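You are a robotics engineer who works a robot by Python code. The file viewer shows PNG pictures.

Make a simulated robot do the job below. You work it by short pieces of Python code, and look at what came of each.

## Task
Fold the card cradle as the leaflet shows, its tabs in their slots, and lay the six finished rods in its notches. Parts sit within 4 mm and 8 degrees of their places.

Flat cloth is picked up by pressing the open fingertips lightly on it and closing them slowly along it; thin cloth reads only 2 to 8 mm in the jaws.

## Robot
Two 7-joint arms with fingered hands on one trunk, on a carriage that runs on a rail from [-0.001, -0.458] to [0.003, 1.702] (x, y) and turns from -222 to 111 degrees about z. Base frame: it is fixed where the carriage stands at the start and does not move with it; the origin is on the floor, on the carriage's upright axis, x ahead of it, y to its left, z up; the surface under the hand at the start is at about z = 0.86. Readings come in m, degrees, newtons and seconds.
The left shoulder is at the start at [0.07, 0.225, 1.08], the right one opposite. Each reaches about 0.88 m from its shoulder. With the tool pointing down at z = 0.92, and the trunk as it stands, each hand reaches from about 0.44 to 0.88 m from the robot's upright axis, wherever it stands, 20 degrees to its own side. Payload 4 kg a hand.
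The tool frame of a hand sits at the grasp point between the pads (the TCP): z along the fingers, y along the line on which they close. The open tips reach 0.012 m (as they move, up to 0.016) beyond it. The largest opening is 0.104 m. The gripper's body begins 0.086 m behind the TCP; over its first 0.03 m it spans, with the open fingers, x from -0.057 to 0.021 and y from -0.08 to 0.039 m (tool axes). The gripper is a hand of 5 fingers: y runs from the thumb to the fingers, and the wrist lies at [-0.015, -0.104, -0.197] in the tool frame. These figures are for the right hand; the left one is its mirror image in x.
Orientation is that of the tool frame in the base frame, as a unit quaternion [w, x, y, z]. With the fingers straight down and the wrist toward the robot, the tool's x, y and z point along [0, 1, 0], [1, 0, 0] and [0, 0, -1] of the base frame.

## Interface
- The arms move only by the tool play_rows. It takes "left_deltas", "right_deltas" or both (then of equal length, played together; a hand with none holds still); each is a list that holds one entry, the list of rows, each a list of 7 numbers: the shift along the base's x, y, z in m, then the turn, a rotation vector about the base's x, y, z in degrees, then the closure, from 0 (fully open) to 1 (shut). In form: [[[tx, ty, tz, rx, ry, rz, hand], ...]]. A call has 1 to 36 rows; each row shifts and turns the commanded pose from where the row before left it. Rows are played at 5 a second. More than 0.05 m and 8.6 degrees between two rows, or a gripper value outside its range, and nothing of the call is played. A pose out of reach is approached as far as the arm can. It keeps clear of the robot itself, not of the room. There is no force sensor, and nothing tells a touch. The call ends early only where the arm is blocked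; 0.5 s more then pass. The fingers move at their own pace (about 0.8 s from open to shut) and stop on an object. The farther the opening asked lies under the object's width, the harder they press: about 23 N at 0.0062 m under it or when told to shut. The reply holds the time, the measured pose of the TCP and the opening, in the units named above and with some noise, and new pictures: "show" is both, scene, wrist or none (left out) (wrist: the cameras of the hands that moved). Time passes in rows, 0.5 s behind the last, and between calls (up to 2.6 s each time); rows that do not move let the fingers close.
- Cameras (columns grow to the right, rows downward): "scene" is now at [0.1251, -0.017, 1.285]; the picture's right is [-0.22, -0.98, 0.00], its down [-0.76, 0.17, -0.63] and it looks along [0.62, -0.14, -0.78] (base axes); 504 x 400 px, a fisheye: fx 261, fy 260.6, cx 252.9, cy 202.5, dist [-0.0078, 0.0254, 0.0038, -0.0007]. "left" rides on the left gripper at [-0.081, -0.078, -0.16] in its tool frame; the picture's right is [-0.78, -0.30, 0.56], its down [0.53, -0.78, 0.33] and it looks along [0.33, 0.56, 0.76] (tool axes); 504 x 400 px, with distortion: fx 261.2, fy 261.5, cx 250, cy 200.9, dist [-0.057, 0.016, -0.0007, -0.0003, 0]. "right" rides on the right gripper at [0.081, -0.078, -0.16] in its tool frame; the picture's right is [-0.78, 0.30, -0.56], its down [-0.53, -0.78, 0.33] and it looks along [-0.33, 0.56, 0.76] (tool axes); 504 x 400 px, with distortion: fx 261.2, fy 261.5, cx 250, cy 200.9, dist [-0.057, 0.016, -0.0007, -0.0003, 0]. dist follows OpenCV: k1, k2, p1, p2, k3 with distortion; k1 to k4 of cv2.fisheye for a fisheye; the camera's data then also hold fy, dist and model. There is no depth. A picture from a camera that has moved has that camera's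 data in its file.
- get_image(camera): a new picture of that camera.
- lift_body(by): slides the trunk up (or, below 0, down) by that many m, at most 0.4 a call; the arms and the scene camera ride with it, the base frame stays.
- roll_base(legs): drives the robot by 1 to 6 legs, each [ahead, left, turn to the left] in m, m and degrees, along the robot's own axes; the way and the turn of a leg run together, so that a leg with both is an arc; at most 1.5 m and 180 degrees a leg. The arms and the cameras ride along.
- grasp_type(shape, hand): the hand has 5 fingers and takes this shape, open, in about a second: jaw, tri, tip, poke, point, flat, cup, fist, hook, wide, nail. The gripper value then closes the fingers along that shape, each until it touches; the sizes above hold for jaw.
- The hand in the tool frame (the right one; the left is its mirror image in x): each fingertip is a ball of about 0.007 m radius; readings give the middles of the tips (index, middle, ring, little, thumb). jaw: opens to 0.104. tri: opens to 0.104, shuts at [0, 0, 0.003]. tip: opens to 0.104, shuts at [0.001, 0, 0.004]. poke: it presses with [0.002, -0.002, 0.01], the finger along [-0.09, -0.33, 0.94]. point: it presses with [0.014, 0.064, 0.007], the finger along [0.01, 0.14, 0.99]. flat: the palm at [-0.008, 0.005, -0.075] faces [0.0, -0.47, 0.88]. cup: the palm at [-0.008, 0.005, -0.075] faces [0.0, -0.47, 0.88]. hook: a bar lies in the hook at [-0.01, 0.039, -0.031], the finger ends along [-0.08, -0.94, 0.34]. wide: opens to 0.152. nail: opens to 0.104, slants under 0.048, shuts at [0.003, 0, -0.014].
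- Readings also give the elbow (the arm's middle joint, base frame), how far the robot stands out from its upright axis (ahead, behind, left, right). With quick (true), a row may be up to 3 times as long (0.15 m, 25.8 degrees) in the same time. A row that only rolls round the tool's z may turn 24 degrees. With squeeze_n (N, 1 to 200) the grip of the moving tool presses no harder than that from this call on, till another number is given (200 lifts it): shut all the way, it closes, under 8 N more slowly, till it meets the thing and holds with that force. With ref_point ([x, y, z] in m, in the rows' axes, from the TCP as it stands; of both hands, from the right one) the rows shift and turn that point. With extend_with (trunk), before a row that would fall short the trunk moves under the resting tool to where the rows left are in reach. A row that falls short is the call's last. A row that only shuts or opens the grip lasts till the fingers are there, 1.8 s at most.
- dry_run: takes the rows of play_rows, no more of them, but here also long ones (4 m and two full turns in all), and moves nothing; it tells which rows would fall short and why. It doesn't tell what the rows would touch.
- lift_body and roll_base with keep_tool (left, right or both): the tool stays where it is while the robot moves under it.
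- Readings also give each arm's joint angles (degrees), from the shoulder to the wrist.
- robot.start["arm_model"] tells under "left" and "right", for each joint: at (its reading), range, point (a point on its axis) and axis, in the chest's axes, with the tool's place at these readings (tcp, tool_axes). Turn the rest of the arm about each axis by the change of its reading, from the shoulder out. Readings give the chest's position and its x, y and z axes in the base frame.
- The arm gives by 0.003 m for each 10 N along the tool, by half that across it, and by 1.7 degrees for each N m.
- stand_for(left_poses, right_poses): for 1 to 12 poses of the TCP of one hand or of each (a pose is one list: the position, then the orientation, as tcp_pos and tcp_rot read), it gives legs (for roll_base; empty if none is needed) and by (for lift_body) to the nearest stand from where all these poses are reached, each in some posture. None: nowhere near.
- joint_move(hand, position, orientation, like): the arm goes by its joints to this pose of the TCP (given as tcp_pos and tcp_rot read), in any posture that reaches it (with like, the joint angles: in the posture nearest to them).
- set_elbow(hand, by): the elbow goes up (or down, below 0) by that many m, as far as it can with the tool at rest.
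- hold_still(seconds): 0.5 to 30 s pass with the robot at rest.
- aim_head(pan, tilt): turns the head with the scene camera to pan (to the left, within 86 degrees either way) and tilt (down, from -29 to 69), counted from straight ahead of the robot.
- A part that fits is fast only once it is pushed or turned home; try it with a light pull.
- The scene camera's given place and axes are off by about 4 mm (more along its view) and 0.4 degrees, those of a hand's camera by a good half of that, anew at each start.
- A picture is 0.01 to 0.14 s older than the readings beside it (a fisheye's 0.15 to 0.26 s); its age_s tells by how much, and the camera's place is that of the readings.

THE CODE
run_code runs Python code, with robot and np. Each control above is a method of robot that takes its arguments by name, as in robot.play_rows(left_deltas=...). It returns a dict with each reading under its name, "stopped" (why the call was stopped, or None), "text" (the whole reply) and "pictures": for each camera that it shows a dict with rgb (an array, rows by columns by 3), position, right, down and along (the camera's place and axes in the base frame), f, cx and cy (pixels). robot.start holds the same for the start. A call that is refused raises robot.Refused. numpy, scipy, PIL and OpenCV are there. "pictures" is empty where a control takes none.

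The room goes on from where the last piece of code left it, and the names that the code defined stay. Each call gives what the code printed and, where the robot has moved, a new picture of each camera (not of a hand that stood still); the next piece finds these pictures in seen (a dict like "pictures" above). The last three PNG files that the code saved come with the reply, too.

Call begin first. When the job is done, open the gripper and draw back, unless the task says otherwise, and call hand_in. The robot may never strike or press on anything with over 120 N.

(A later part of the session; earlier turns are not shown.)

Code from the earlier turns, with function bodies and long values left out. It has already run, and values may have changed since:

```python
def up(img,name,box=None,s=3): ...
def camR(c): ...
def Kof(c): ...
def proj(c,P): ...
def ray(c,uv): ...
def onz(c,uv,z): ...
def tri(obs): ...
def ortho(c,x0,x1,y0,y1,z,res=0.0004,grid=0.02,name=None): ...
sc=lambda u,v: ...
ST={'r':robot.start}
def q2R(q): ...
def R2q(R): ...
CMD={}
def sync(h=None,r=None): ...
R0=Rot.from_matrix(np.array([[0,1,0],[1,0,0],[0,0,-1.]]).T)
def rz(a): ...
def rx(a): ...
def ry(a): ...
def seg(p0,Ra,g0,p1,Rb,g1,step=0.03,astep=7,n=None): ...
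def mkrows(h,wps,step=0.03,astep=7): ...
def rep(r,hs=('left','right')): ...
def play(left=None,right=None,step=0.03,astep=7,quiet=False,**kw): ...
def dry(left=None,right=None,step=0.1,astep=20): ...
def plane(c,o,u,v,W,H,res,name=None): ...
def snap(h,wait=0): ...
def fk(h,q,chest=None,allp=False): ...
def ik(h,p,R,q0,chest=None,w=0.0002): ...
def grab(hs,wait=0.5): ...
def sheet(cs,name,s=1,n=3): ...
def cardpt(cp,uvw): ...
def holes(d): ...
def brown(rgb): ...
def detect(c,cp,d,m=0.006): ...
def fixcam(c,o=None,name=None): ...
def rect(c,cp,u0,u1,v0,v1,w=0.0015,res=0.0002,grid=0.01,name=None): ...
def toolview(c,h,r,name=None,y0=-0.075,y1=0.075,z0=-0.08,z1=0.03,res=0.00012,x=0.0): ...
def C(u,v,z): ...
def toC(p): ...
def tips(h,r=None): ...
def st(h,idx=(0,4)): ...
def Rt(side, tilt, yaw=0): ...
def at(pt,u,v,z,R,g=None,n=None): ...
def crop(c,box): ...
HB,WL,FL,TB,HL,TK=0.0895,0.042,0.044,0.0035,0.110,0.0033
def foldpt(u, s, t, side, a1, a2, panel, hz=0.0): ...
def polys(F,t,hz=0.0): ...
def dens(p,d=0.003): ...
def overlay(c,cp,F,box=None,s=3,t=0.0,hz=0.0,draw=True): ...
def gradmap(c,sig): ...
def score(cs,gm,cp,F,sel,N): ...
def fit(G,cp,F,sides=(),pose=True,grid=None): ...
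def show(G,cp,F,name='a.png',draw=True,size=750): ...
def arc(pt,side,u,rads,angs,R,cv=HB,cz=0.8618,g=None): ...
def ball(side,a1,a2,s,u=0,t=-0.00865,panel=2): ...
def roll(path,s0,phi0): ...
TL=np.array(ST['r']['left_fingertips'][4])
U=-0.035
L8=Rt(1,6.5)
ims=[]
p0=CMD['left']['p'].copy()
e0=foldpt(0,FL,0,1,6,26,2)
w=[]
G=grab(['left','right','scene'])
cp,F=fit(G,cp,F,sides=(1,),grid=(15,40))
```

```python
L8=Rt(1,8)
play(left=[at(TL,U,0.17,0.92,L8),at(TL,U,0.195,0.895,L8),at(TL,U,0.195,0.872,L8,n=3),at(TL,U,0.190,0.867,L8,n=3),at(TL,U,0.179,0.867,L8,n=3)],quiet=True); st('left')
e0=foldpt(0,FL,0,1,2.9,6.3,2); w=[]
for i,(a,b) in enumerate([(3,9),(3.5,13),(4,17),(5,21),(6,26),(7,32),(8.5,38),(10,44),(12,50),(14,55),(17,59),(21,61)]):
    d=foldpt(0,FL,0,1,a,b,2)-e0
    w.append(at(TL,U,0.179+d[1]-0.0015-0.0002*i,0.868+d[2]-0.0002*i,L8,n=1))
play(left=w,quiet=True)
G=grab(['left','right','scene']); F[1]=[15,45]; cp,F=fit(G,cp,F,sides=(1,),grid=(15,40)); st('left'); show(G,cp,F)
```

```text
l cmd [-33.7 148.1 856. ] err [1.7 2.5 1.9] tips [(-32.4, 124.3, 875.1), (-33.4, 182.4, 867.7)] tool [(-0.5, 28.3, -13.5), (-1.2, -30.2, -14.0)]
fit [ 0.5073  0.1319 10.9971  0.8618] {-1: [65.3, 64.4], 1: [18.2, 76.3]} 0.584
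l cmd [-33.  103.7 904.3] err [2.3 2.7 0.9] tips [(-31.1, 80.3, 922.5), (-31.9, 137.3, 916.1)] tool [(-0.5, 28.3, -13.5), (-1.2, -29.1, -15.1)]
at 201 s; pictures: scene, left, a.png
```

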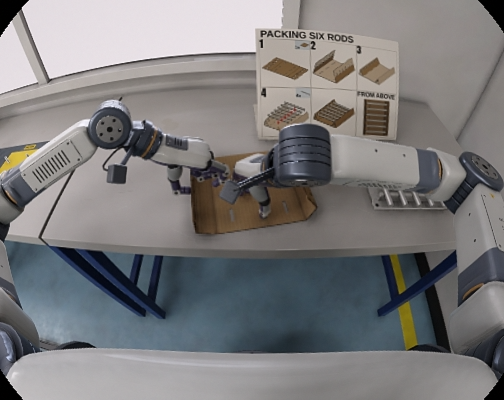

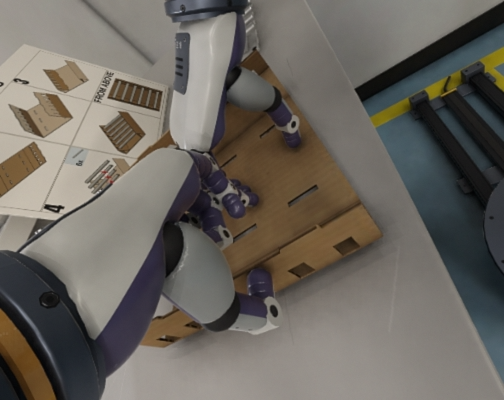

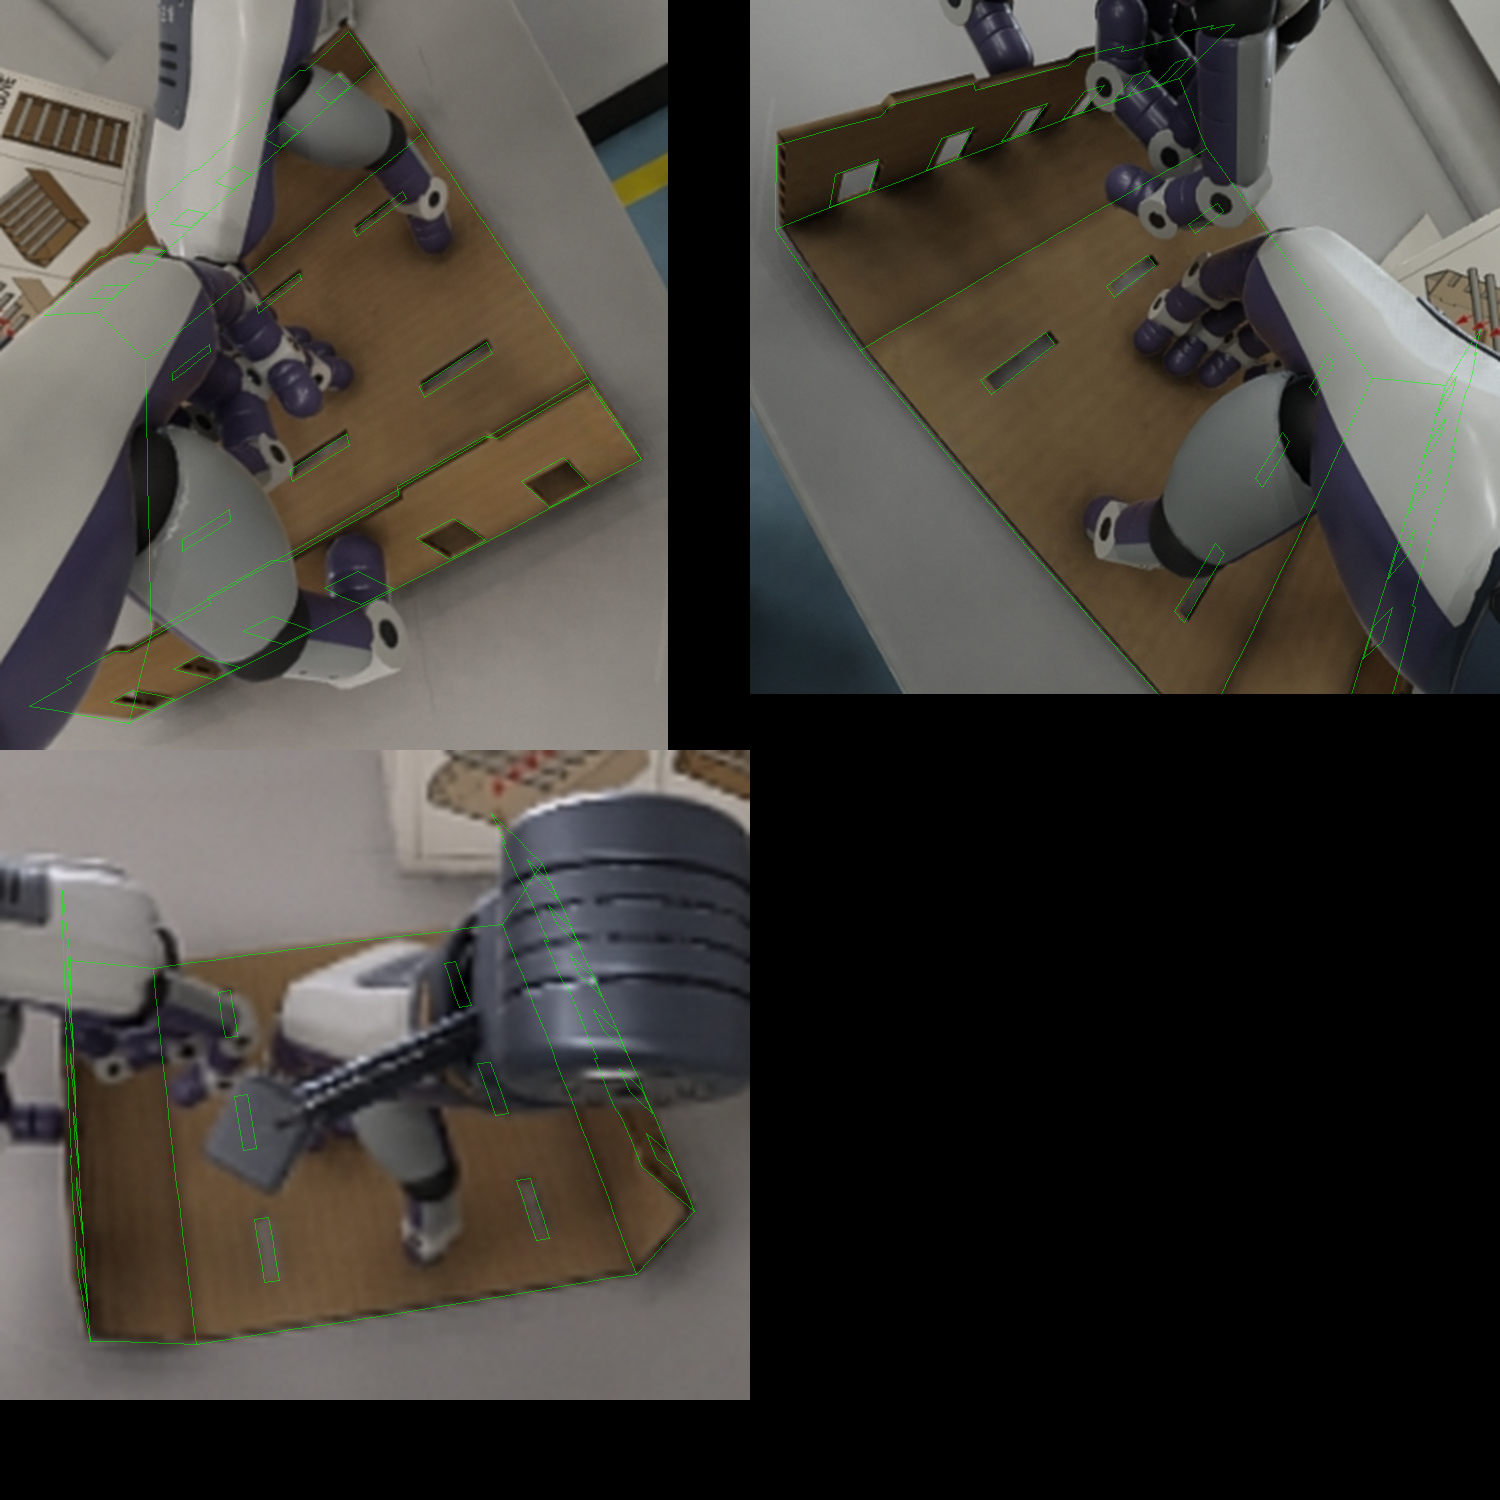

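```python
L8=Rt(1,8); L10=Rt(1,10)
play(left=[at(TL,U,0.152,0.918,L8,n=3),at(TL,U,0.168,0.925,L8,n=2),at(TL,U,0.175,0.96,L8,n=3),at(TL,0.045,0.22,0.96,L10)],quiet=True)
ST['r']=robot.grasp_type(shape='jaw',hand='left'); CMD['left']['g']=0.0
r=play(left=[(None,None,0.55,3),(None,None,0.55,2)],quiet=True); print(r['left_fingertips'],r['left_gripper_width'])
TJL=np.array(r['left_fingertips'][4])
G=grab(['left','right','scene']); F[1]=[8,48]; cp,F=fit(G,cp,F,sides=(1,),grid=(12,24)); st('left'); st('right',(0,1,2,3,4)); show(G,cp,F)
```

```text
[[-0.0054, 0.0303, 0.0035], [0.011, 0.0301, 0.004], [0.028, 0.0312, 0.001], [0.0415, 0.0332, -0.0127], [0.0004, -0.0317, 0.0025]] 0.0465
fit [ 0.508   0.1308 10.85    0.8618] {-1: [65.3, 64.4], 1: [6.0, 44.2]} 0.659
l cmd [ 45.3 190.  950.1] err [1.  0.8 0.1] tips [(41.0, 160.3, 951.8), (46.7, 221.1, 942.3)] tool [(-5.4, 30.3, 3.5), (0.5, -31.2, 2.8)]
r cmd [-54.   14.1 866. ] err [0.8 0.1 8.9] tips [(-23.5, 33.4, 871.6), (-17.0, 16.9, 871.4), (-9.5, 3.2, 875.3), (-2.6, -10.4, 886.5), (-87.6, -2.7, 871.3)] tool [(6.5, 34.8, 3.4), (-11.2, 34.5, 3.6), (-26.7, 36.3, -0.3), (-41.9, 37.6, -11.5), (-2.6, -38.2, 3.5)]
at 209 s; pictures: scene, left, a.png
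```

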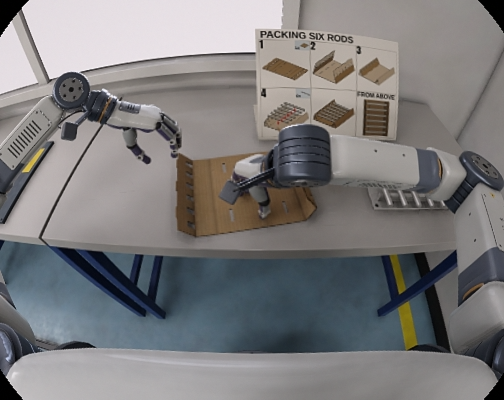

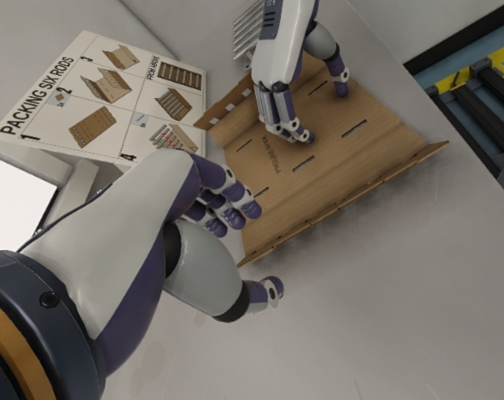

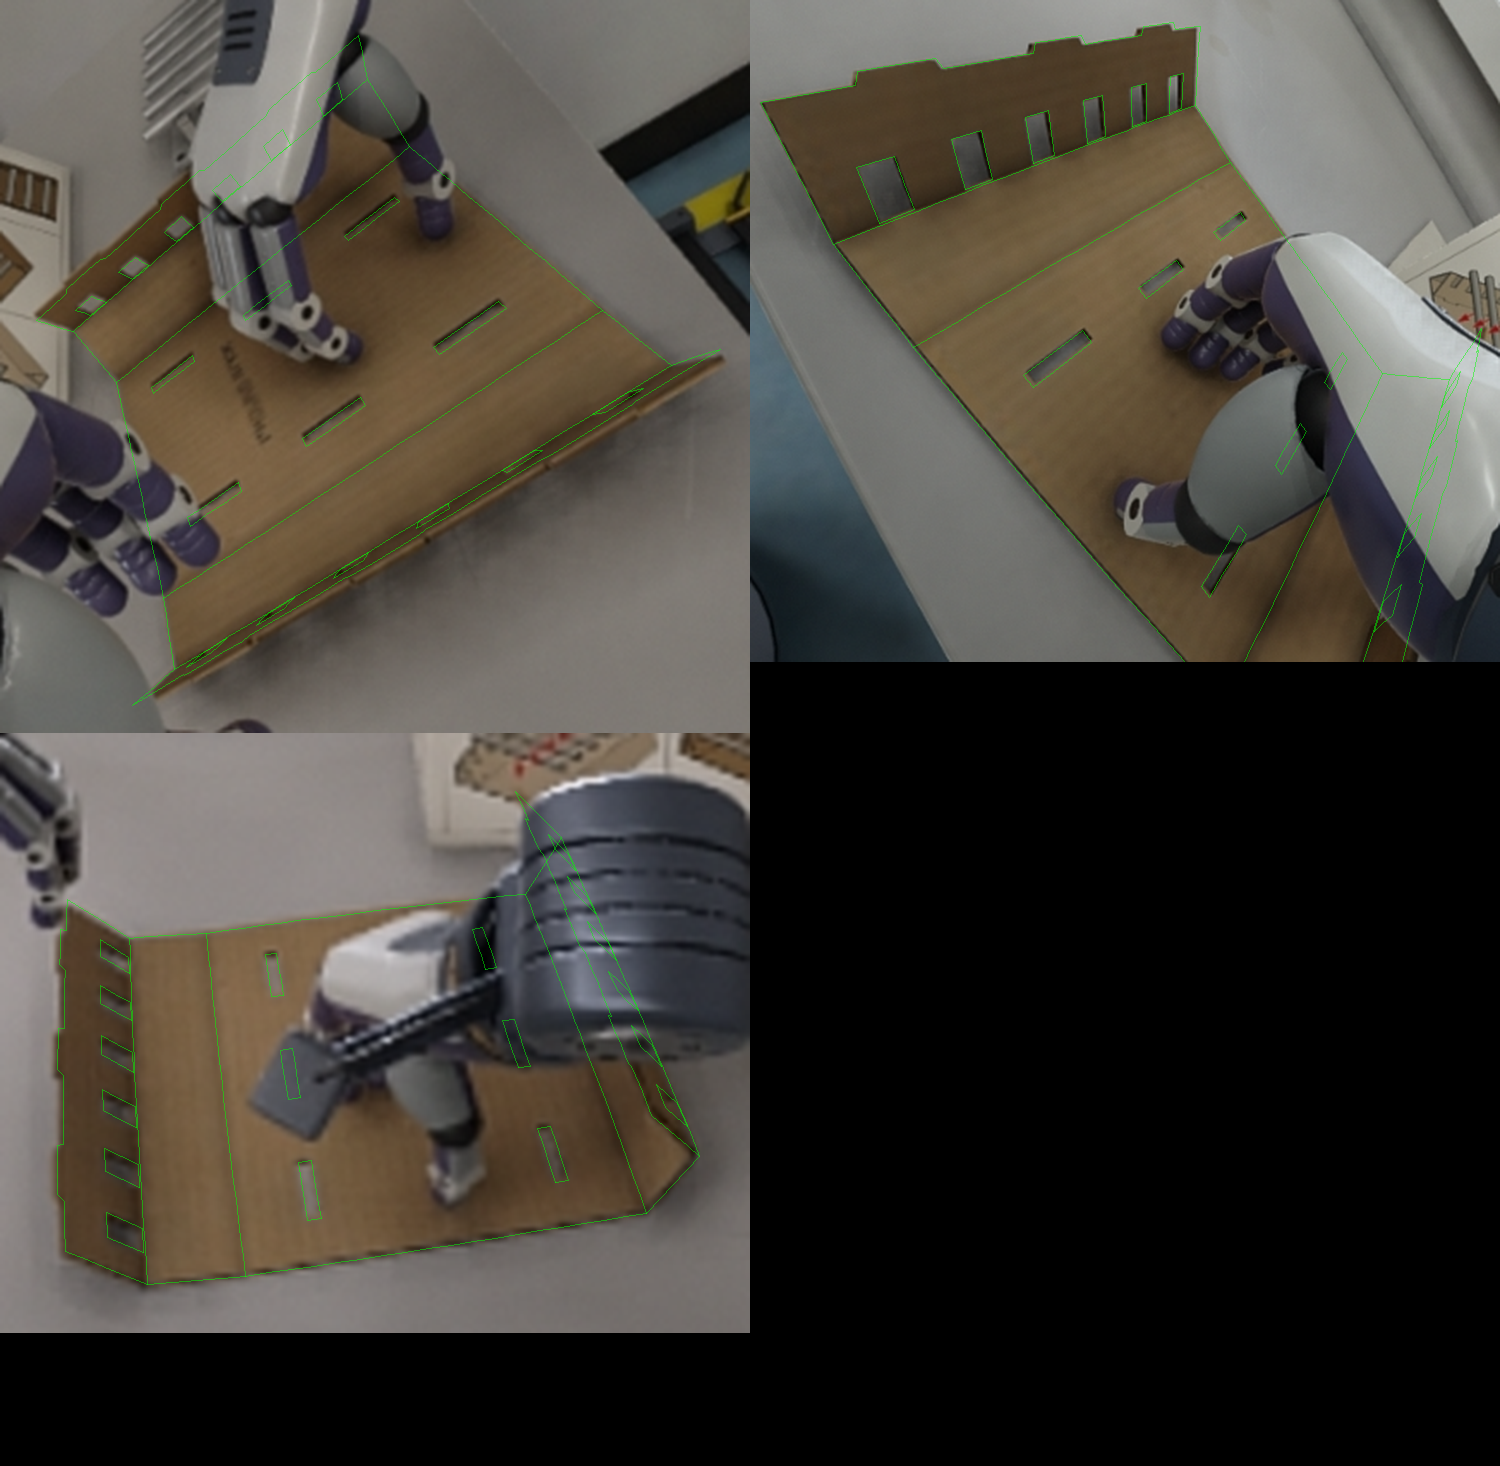

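```python
Rh=rz(cp[2]+20)*R0
p=CMD['right']['p']
play(right=[(p+[0,0,0.02],None,None,4),(C(-0.057,-0.016,0.886),Rh,None,3),(C(-0.057,-0.016,0.877),None,None,2),(C(-0.057,-0.016,0.866),None,None,4)],quiet=True); st('right',(0,1,4))
G=grab(['left','right','scene']); cp,F=fit(G,cp,F,sides=(1,))
U=0.04; L10=Rt(1,10)
path=[(6,44),(8,50),(11,55),(15,58),(20,60)]+[(a,62) for a in np.arange(26,57,6)]
s0=0.040; ss=roll(path,s0,50)
b0=ball(1,6,44,s0,U)
play(left=[at(TJL,U,b0[1]+0.018,b0[2]+0.025,L10),at(TJL,U,b0[1]+0.015,b0[2]-0.003,L10,n=3),at(TJL,U,b0[1]+0.004,b0[2]-0.002,L10,n=2)],quiet=True); st('left')
play(left=[at(TJL,*ball(1,a,b,s,U),L10,n=1) for (a,b),s in zip(path,ss)],quiet=True)
G=grab(['left','right','scene']); F[1]=[53,62]
cp,F=fit(G,cp,F,sides=(1,),grid=(30,32)); show(G,cp,F); st('left'); print(ss[-1])
```

```text
r cmd [-57. -16. 866.] err [0.3 1.9 8.4] tips [(-25.5, 3.0, 870.7), (-19.9, -13.0, 870.3), (-90.0, -26.5, 871.6)] tool [(5.5, 35.1, 3.9), (-11.5, 34.9, 4.2), (-0.4, -35.6, 2.6)]
fit [ 0.5079  0.1314 10.9607  0.8618] {-1: [65.3, 64.4], 1: [5.9, 48.5]} 0.685
l cmd [ 39.6 136.8 897.2] err [ 1.2  1.5 -0.6] tips [(35.3, 107.9, 898.2), (41.5, 169.6, 887.5)] tool [(-5.4, 30.3, 3.5), (0.5, -32.4, 3.7)]
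fit [ 0.5088  0.1314 10.8493  0.8618] {-1: [65.3, 64.4], 1: [4.7, 95.3]} 0.609
l cmd [ 38.5  75.2 936.6] err [0.4 2.8 0.2] tips [(33.5, 47.6, 938.4), (39.4, 109.4, 928.7)] tool [(-5.4, 30.3, 3.5), (0.4, -32.3, 2.7)]
0.03169223276050699
at 217 s; pictures: scene, right, left, a.png
```

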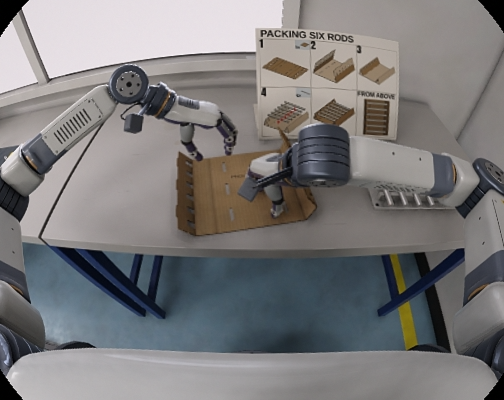

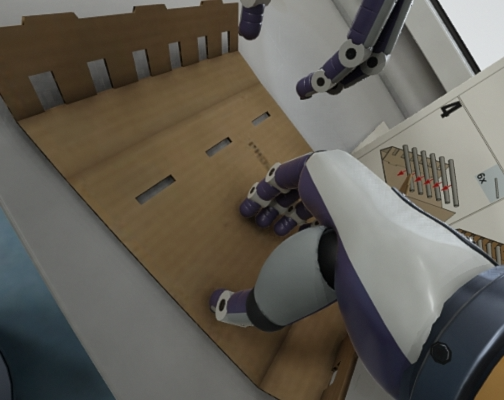

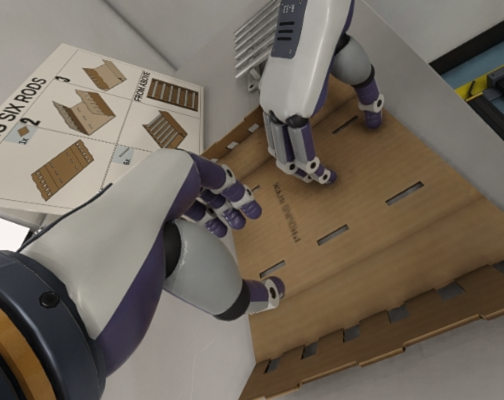

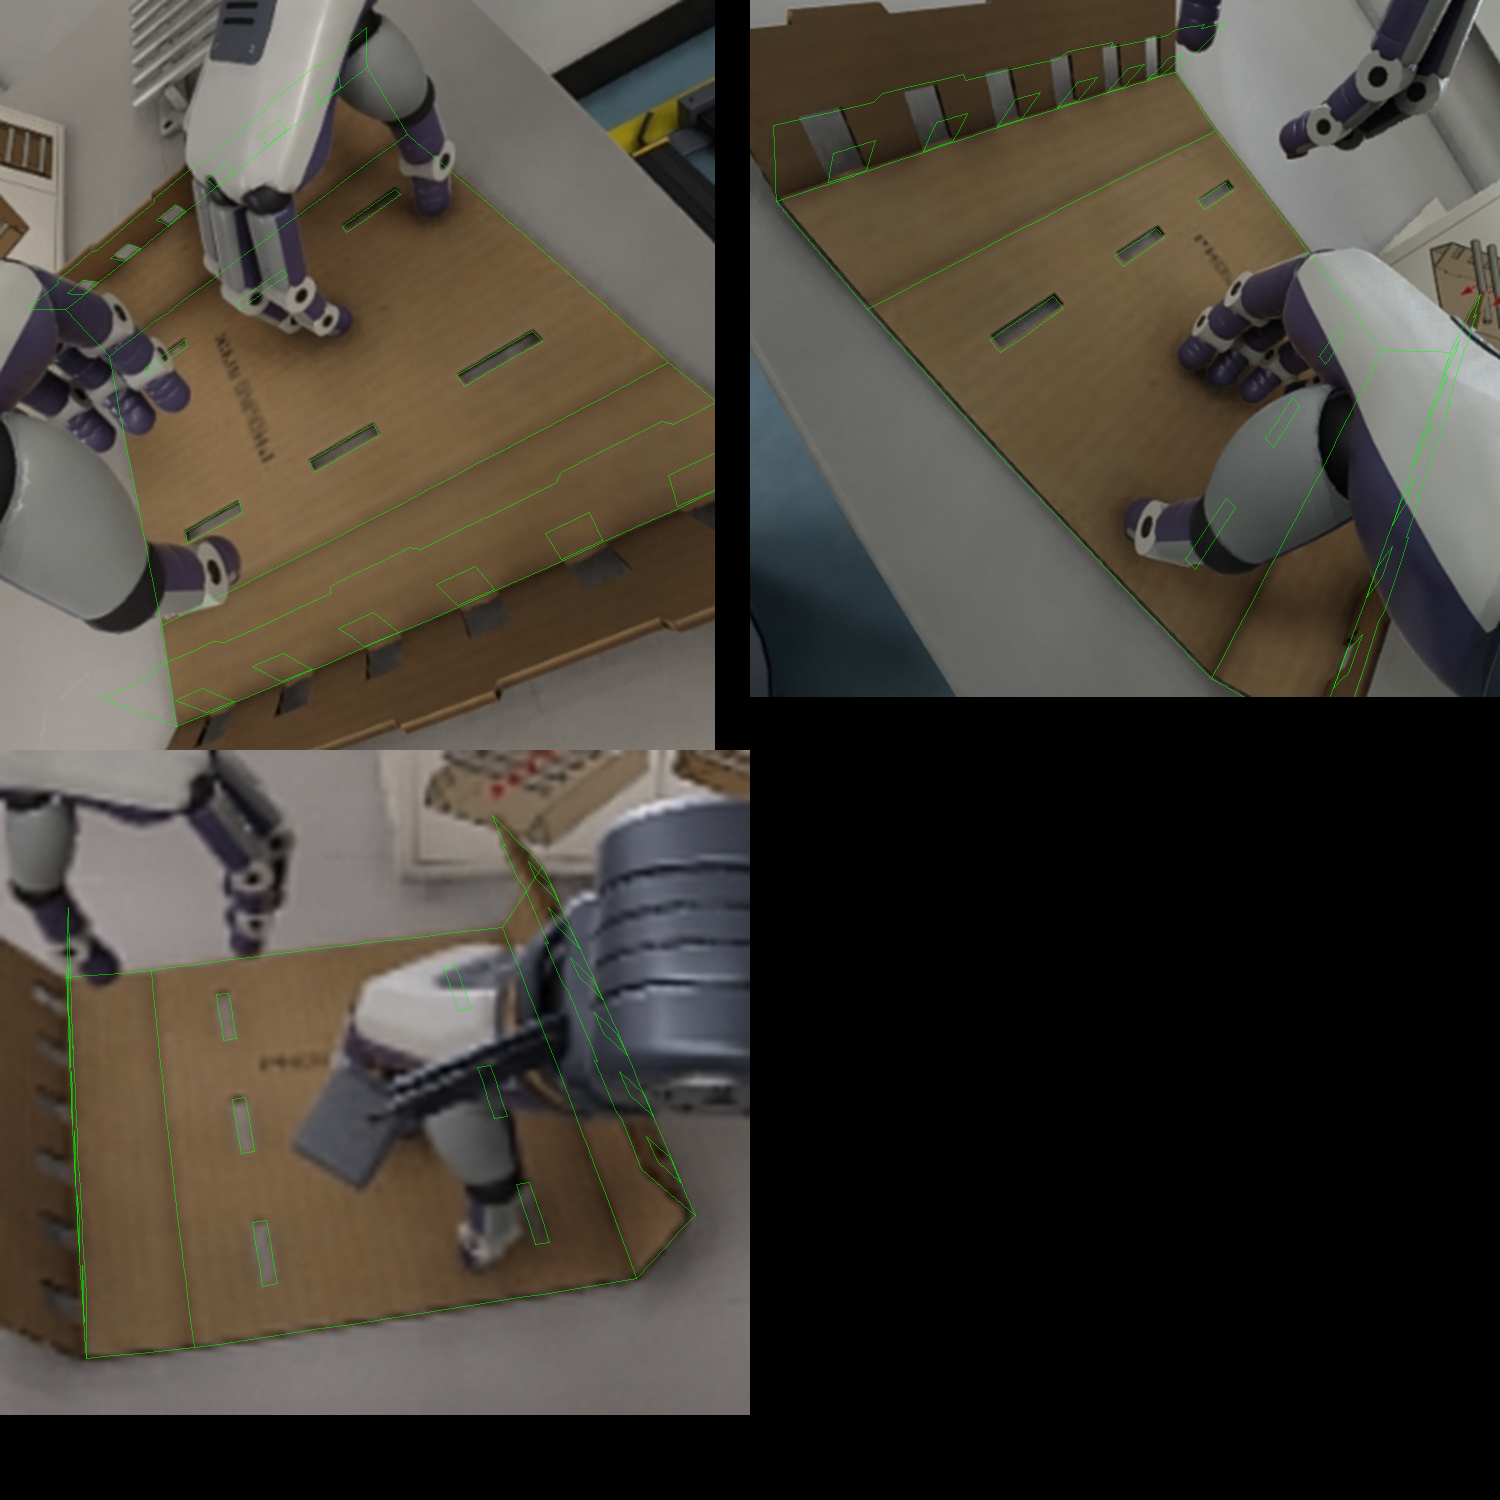

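```python
F[1]=[5,50]; cp,F=fit(G,cp,F,sides=(1,),grid=(6,16))
U=0.035; L10=Rt(1,14)
a0,b0_=F[1]
path=[(a0,b0_),(a0+2,b0_+8),(a0+5,b0_+15),(a0+9,b0_+20),(a0+14,b0_+23)]+[(a,76) for a in np.arange(25,56,5)]
s0=0.030; ss=[s0-0.004*np.radians(a+b-a0-b0_) for a,b in path]
b0=ball(1,a0,b0_,s0,U)
play(left=[at(TJL,U,0.12,0.94,L10),at(TJL,U,0.185,0.935,L10),at(TJL,U,b0[1]+0.022,b0[2]+0.003,L10,n=4),at(TJL,U,b0[1]+0.015,b0[2]-0.003,L10,n=2),at(TJL,U,b0[1]+0.002,b0[2]-0.002,L10,n=2)],quiet=True); st('left')
w=[]
for (a,b),s in zip(path,ss):
    u,v,z=ball(1,a,b,s,U); w.append(at(TJL,u,v-0.002,z,L10,n=1))
play(left=w,quiet=True)
G=grab(['left','right','scene']); F[1]=[50,76]
cp,F=fit(G,cp,F,sides=(1,),grid=(30,28)); show(G,cp,F); st('left'); print(ss[-1])
```

```text
fit [ 0.5088  0.1314 10.8826  0.8618] {-1: [65.3, 64.4], 1: [5.0, 44.4]} 0.675
l cmd [ 34.6 129.3 890.7] err [ 0.9  2.7 -0.9] tips [(30.0, 101.8, 893.7), (36.0, 162.7, 879.4)] tool [(-5.4, 30.3, 3.5), (0.4, -32.3, 2.7)]
fit [ 0.5088  0.1302 10.7     0.8618] {-1: [65.3, 64.4], 1: [7.3, 59.0]} 0.669
l cmd [ 34.6  73.3 930.3] err [1.1 3.1 0.1] tips [(30.2, 46.2, 934.3), (35.0, 105.2, 920.1)] tool [(-5.4, 30.3, 3.5), (-0.7, -30.4, 3.1)]
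0.02430284185491273
at 224 s; pictures: scene, left, a.png
```

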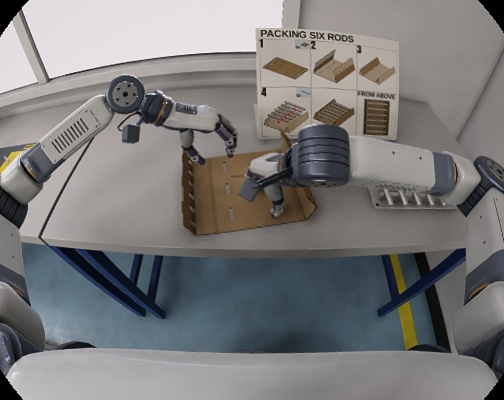

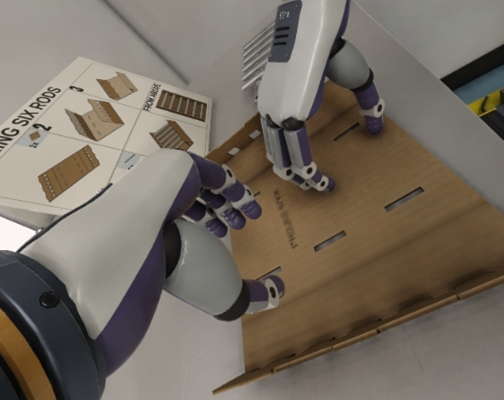

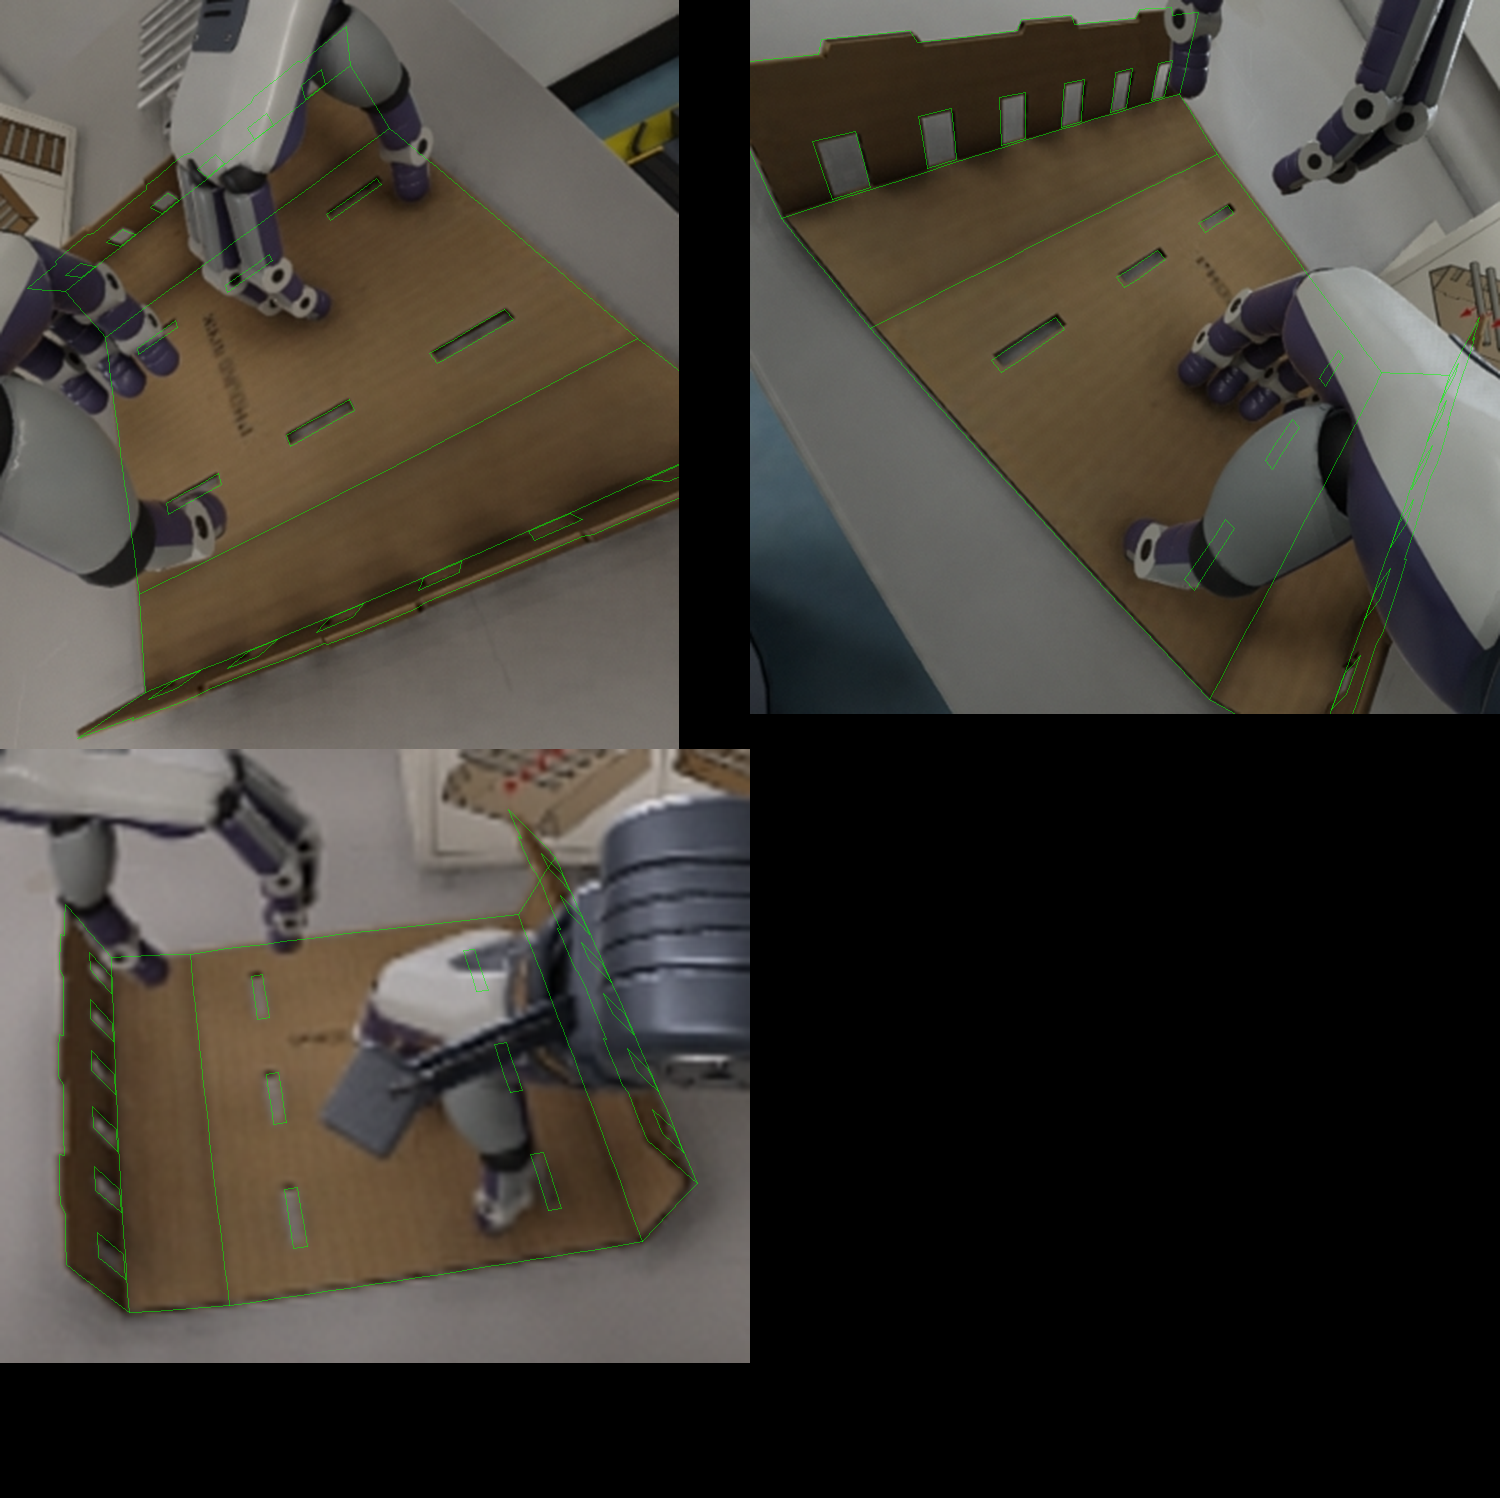

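```python
L22=Rt(1,22); U=0.035
a0,b0_=F[1]
path=[(a0,b0_,.013),(9,66,.0125),(12,72,.012),(15,77,.0115),(19,80,.011),(23,82,.0105),(27,83,.010),(31,84,.0095),(35,85,.009),(40,85,.0085),(45,85,.008),(50,85,.0075)]
b0=ball(1,a0,b0_,.013,U); print(b0)
play(left=[at(TJL,U,0.115,0.94,Rt(1,14)),at(TJL,U,0.18,0.935,L22),at(TJL,U,b0[1]+0.028,b0[2]+0.012,L22,n=4),at(TJL,U,b0[1]+0.015,b0[2],L22,n=3),at(TJL,U,b0[1]+0.001,b0[2],L22,n=3)],quiet=True); st('left')
w=[]
for a,b,s in path:
    u,v,z=ball(1,a,b,s,U); w.append(at(TJL,u,v-0.003,z,L22,n=1))
play(left=w[:5],quiet=True)
G=grab(['left','right','scene']); F[1]=[17,80]
cp,F=fit(G,cp,F,sides=(1,),grid=(12,28)); show(G,cp,F); st('left')
```

```text
(0.035, 0.14430592331797248, 0.8755623646871544)
l cmd [ 34.6 116.9 889.8] err [2.1 1.7 1.8] tips [(31.4, 89.1, 899.5), (36.5, 147.2, 877.5)] tool [(-5.4, 30.3, 3.5), (-0.1, -31.8, 2.6)]
fit [ 0.5087  0.131  10.202   0.8618] {-1: [65.3, 64.4], 1: [17.1, 80.4]} 0.707
l cmd [ 33.6 104.1 901.9] err [2.9 3.7 0.9] tips [(31.5, 78.2, 910.7), (36.1, 136.8, 888.3)] tool [(-5.4, 30.3, 3.5), (-0.1, -32.3, 2.8)]
at 229 s; pictures: scene, left, a.png
```

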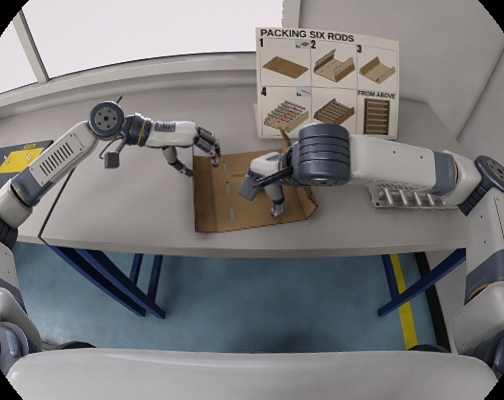

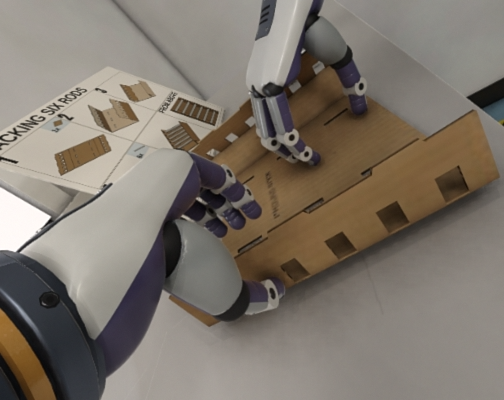

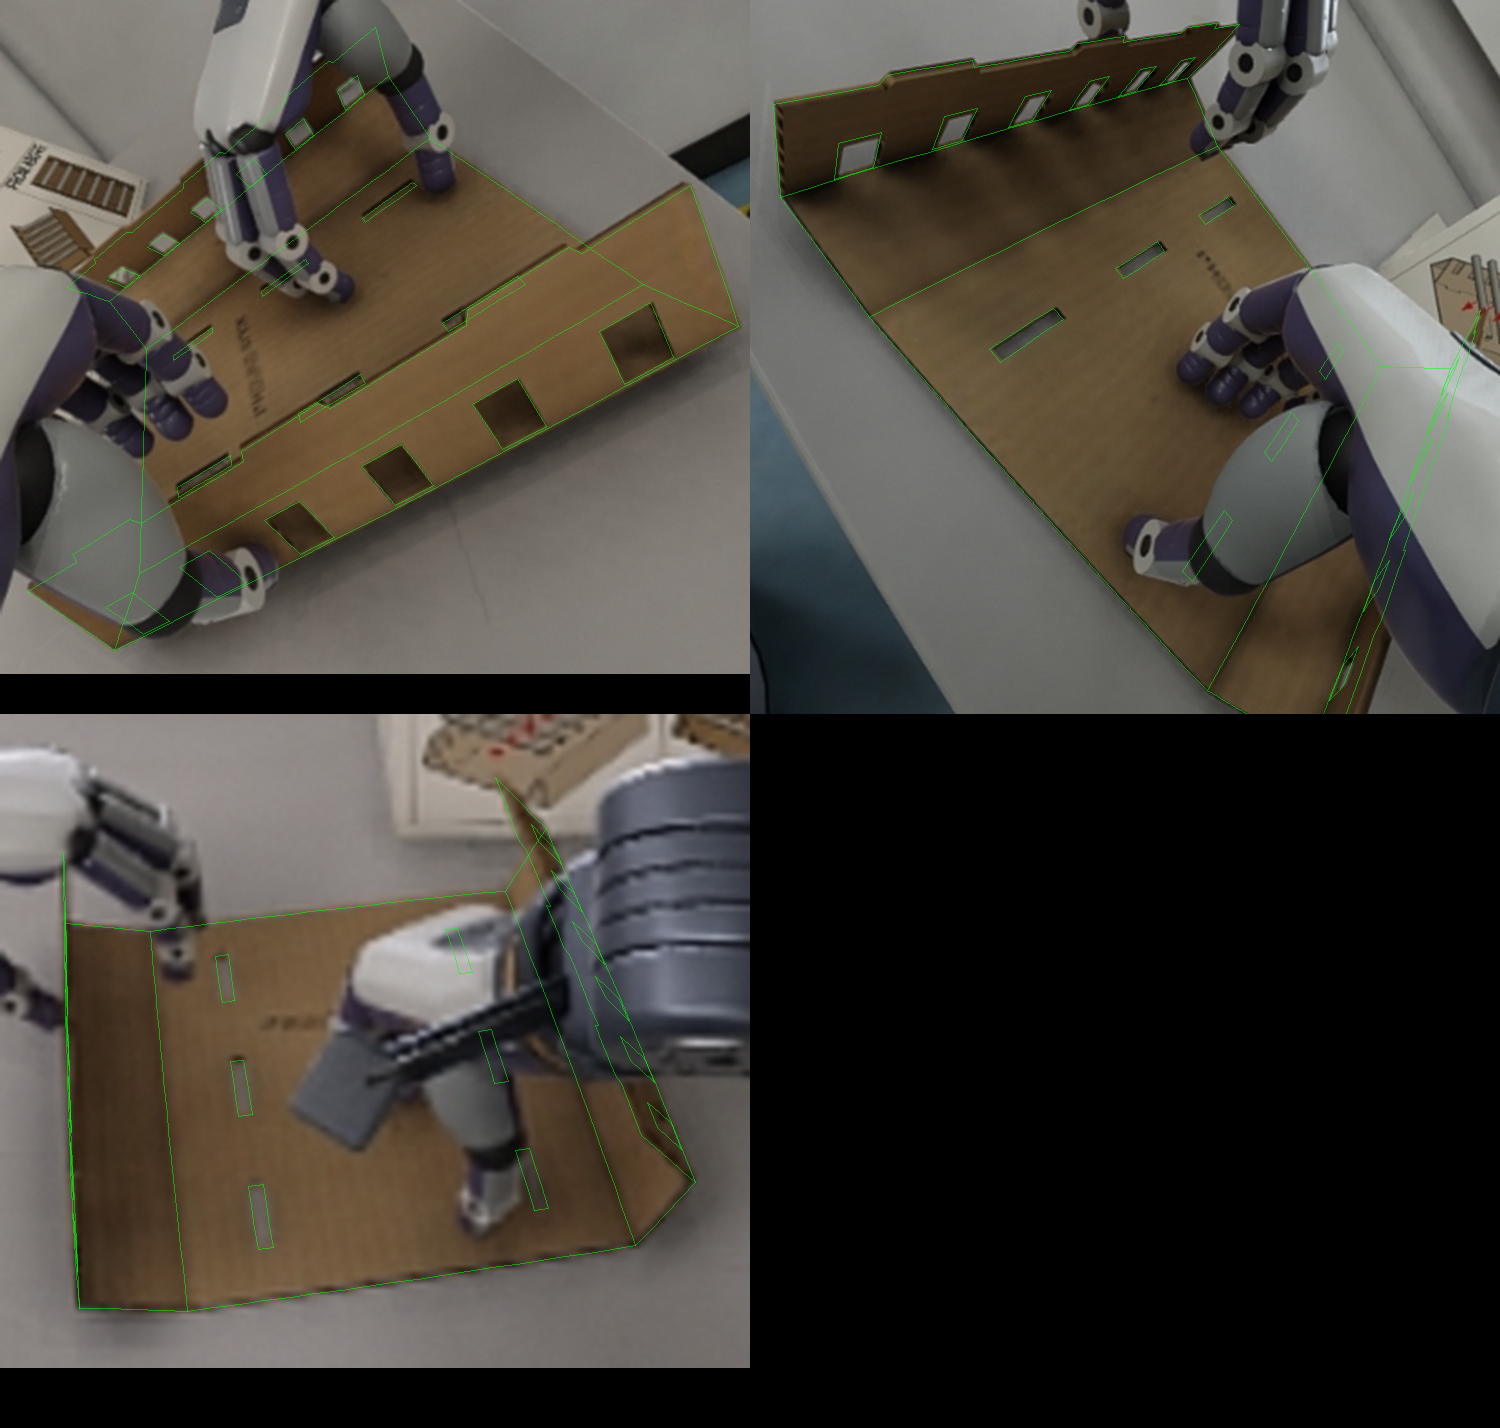

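```python
L22=Rt(1,22); w=[]
for a,b,s in path[5:]:
    u,v,z=ball(1,a,b,s,U); w.append(at(TJL,u,v-0.003,z,L22,n=1))
play(left=w,quiet=True)
G=grab(['left','right','scene']); F[1]=[42,85]
cp,F=fit(G,cp,F,sides=(1,),grid=(27,24)); show(G,cp,F); st('left')
```

```text
fit [ 0.5094  0.1287 10.0634  0.8618] {-1: [65.3, 64.4], 1: [14.8, 108.6]} 0.686
l cmd [ 34.1  88.3 919.6] err [1.  0.6 1.6] tips [(29.8, 59.4, 929.1), (34.7, 116.1, 907.0)] tool [(-5.4, 30.3, 3.5), (-0.5, -30.5, 3.2)]
at 232 s; pictures: scene, left, a.png
```

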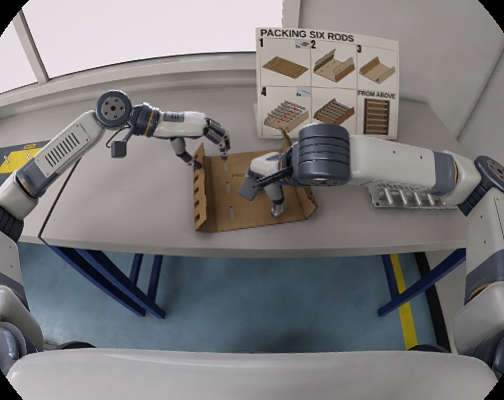

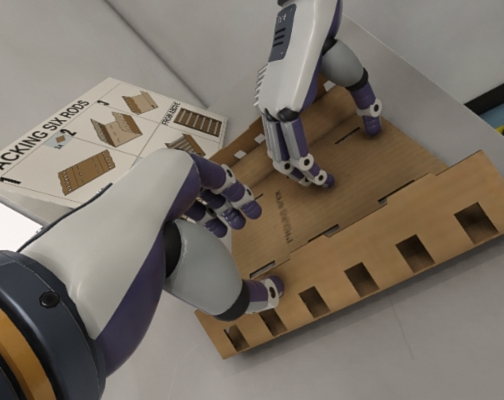

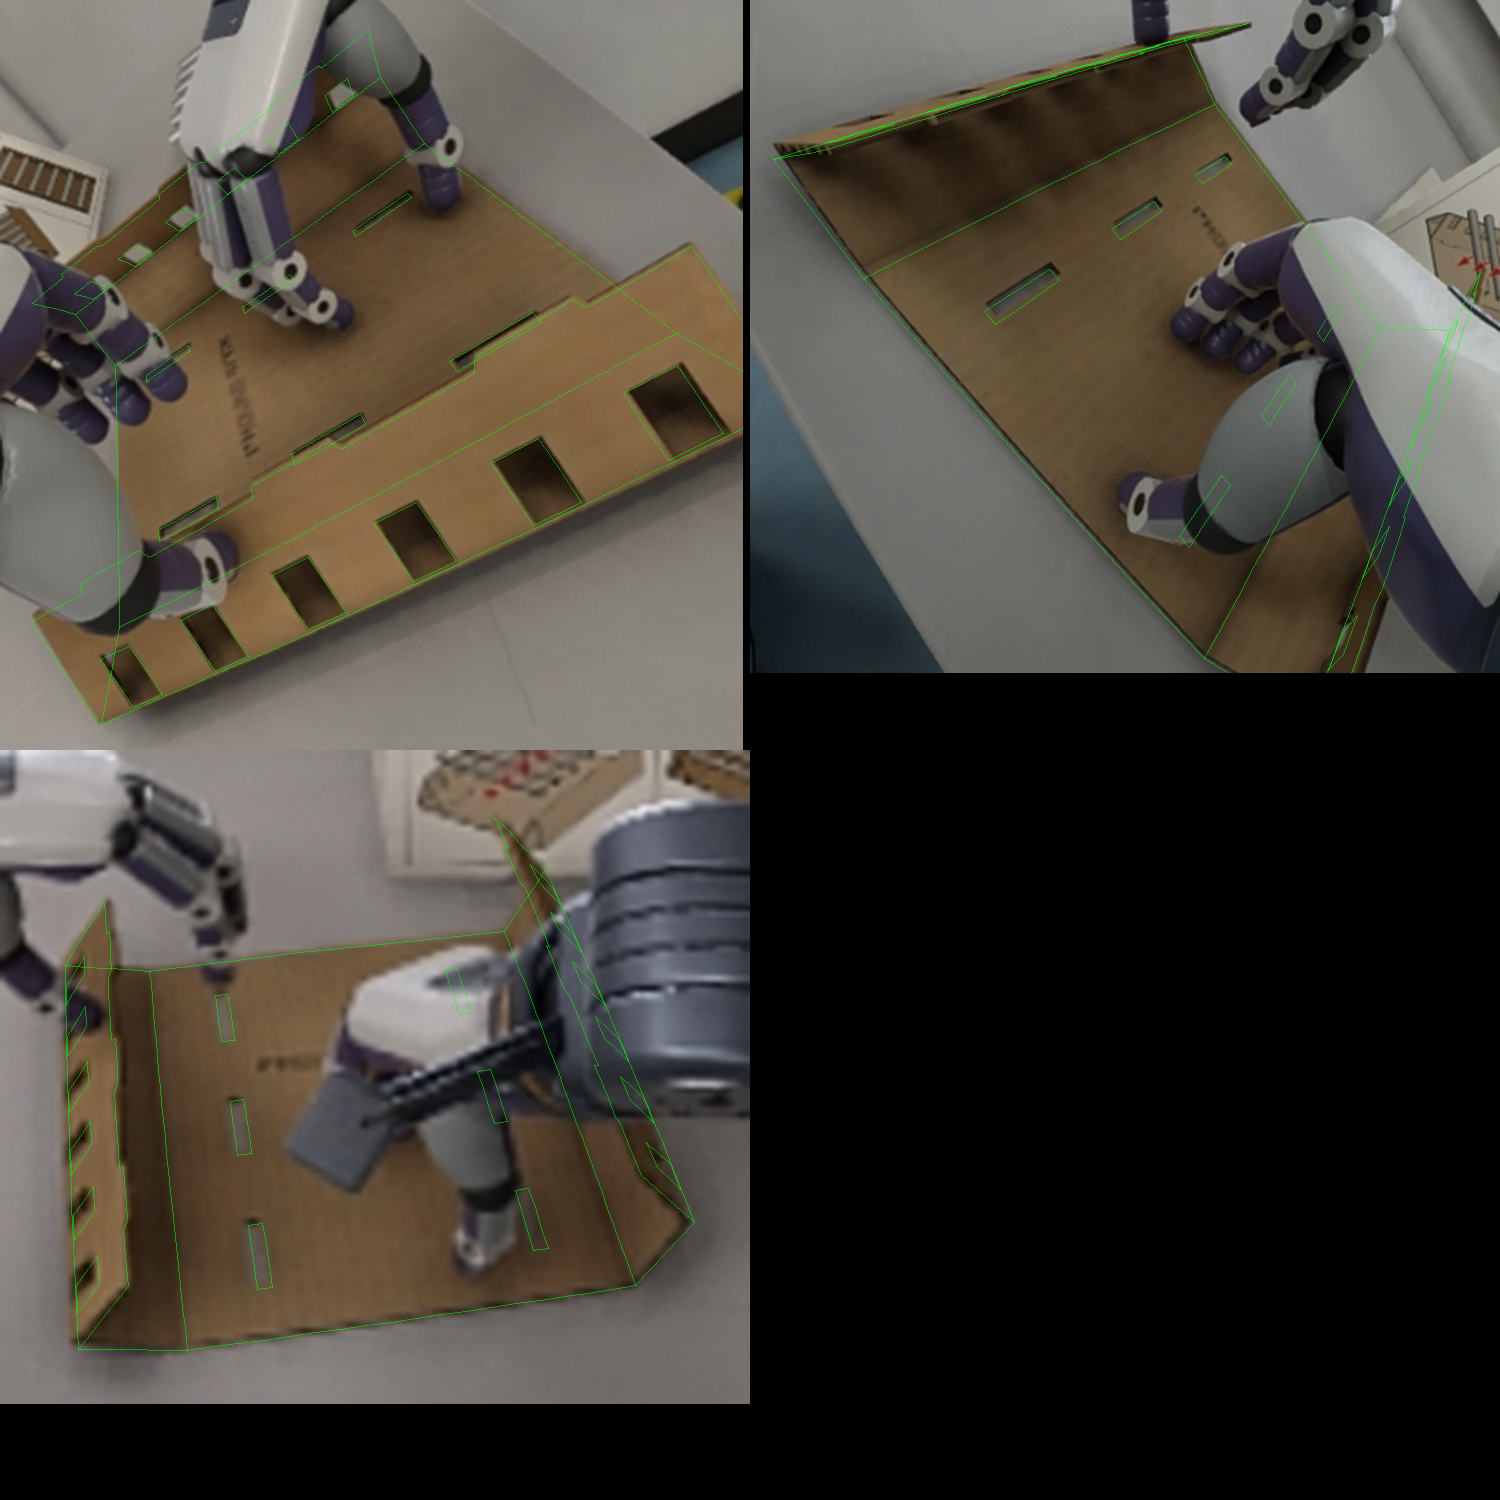

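```python
L22=Rt(1,22)
play(left=[at(TJL,U,0.140,0.905,L22,n=4),at(TJL,U,0.160,0.90,L22,n=3)],quiet=True)
G=grab(['left','right','scene'],1); F[1]=[10,80]
cp,F=fit(G,cp,F,sides=(1,),grid=(9,20)); show(G,cp,F); st('left'); st('right',(0,1,4))
```

```text
fit [0.509  0.1301 9.6753 0.8618] {-1: [65.3, 64.4], 1: [8.1, 72.2]} 0.688
l cmd [ 33.9 130.3 914.2] err [3.  0.8 0. ] tips [(31.7, 101.6, 922.2), (36.2, 158.3, 899.9)] tool [(-5.4, 30.3, 3.5), (-0.5, -30.5, 3.2)]
r cmd [-57.5 -16.4 866. ] err [1.3 1.8 8. ] tips [(-25.9, 4.2, 869.7), (-18.8, -12.5, 870.2), (-90.1, -28.1, 871.2)] tool [(6.6, 35.0, 4.6), (-11.5, 35.7, 4.1), (-0.4, -36.5, 2.5)]
at 235 s; pictures: scene, left, a.png
```

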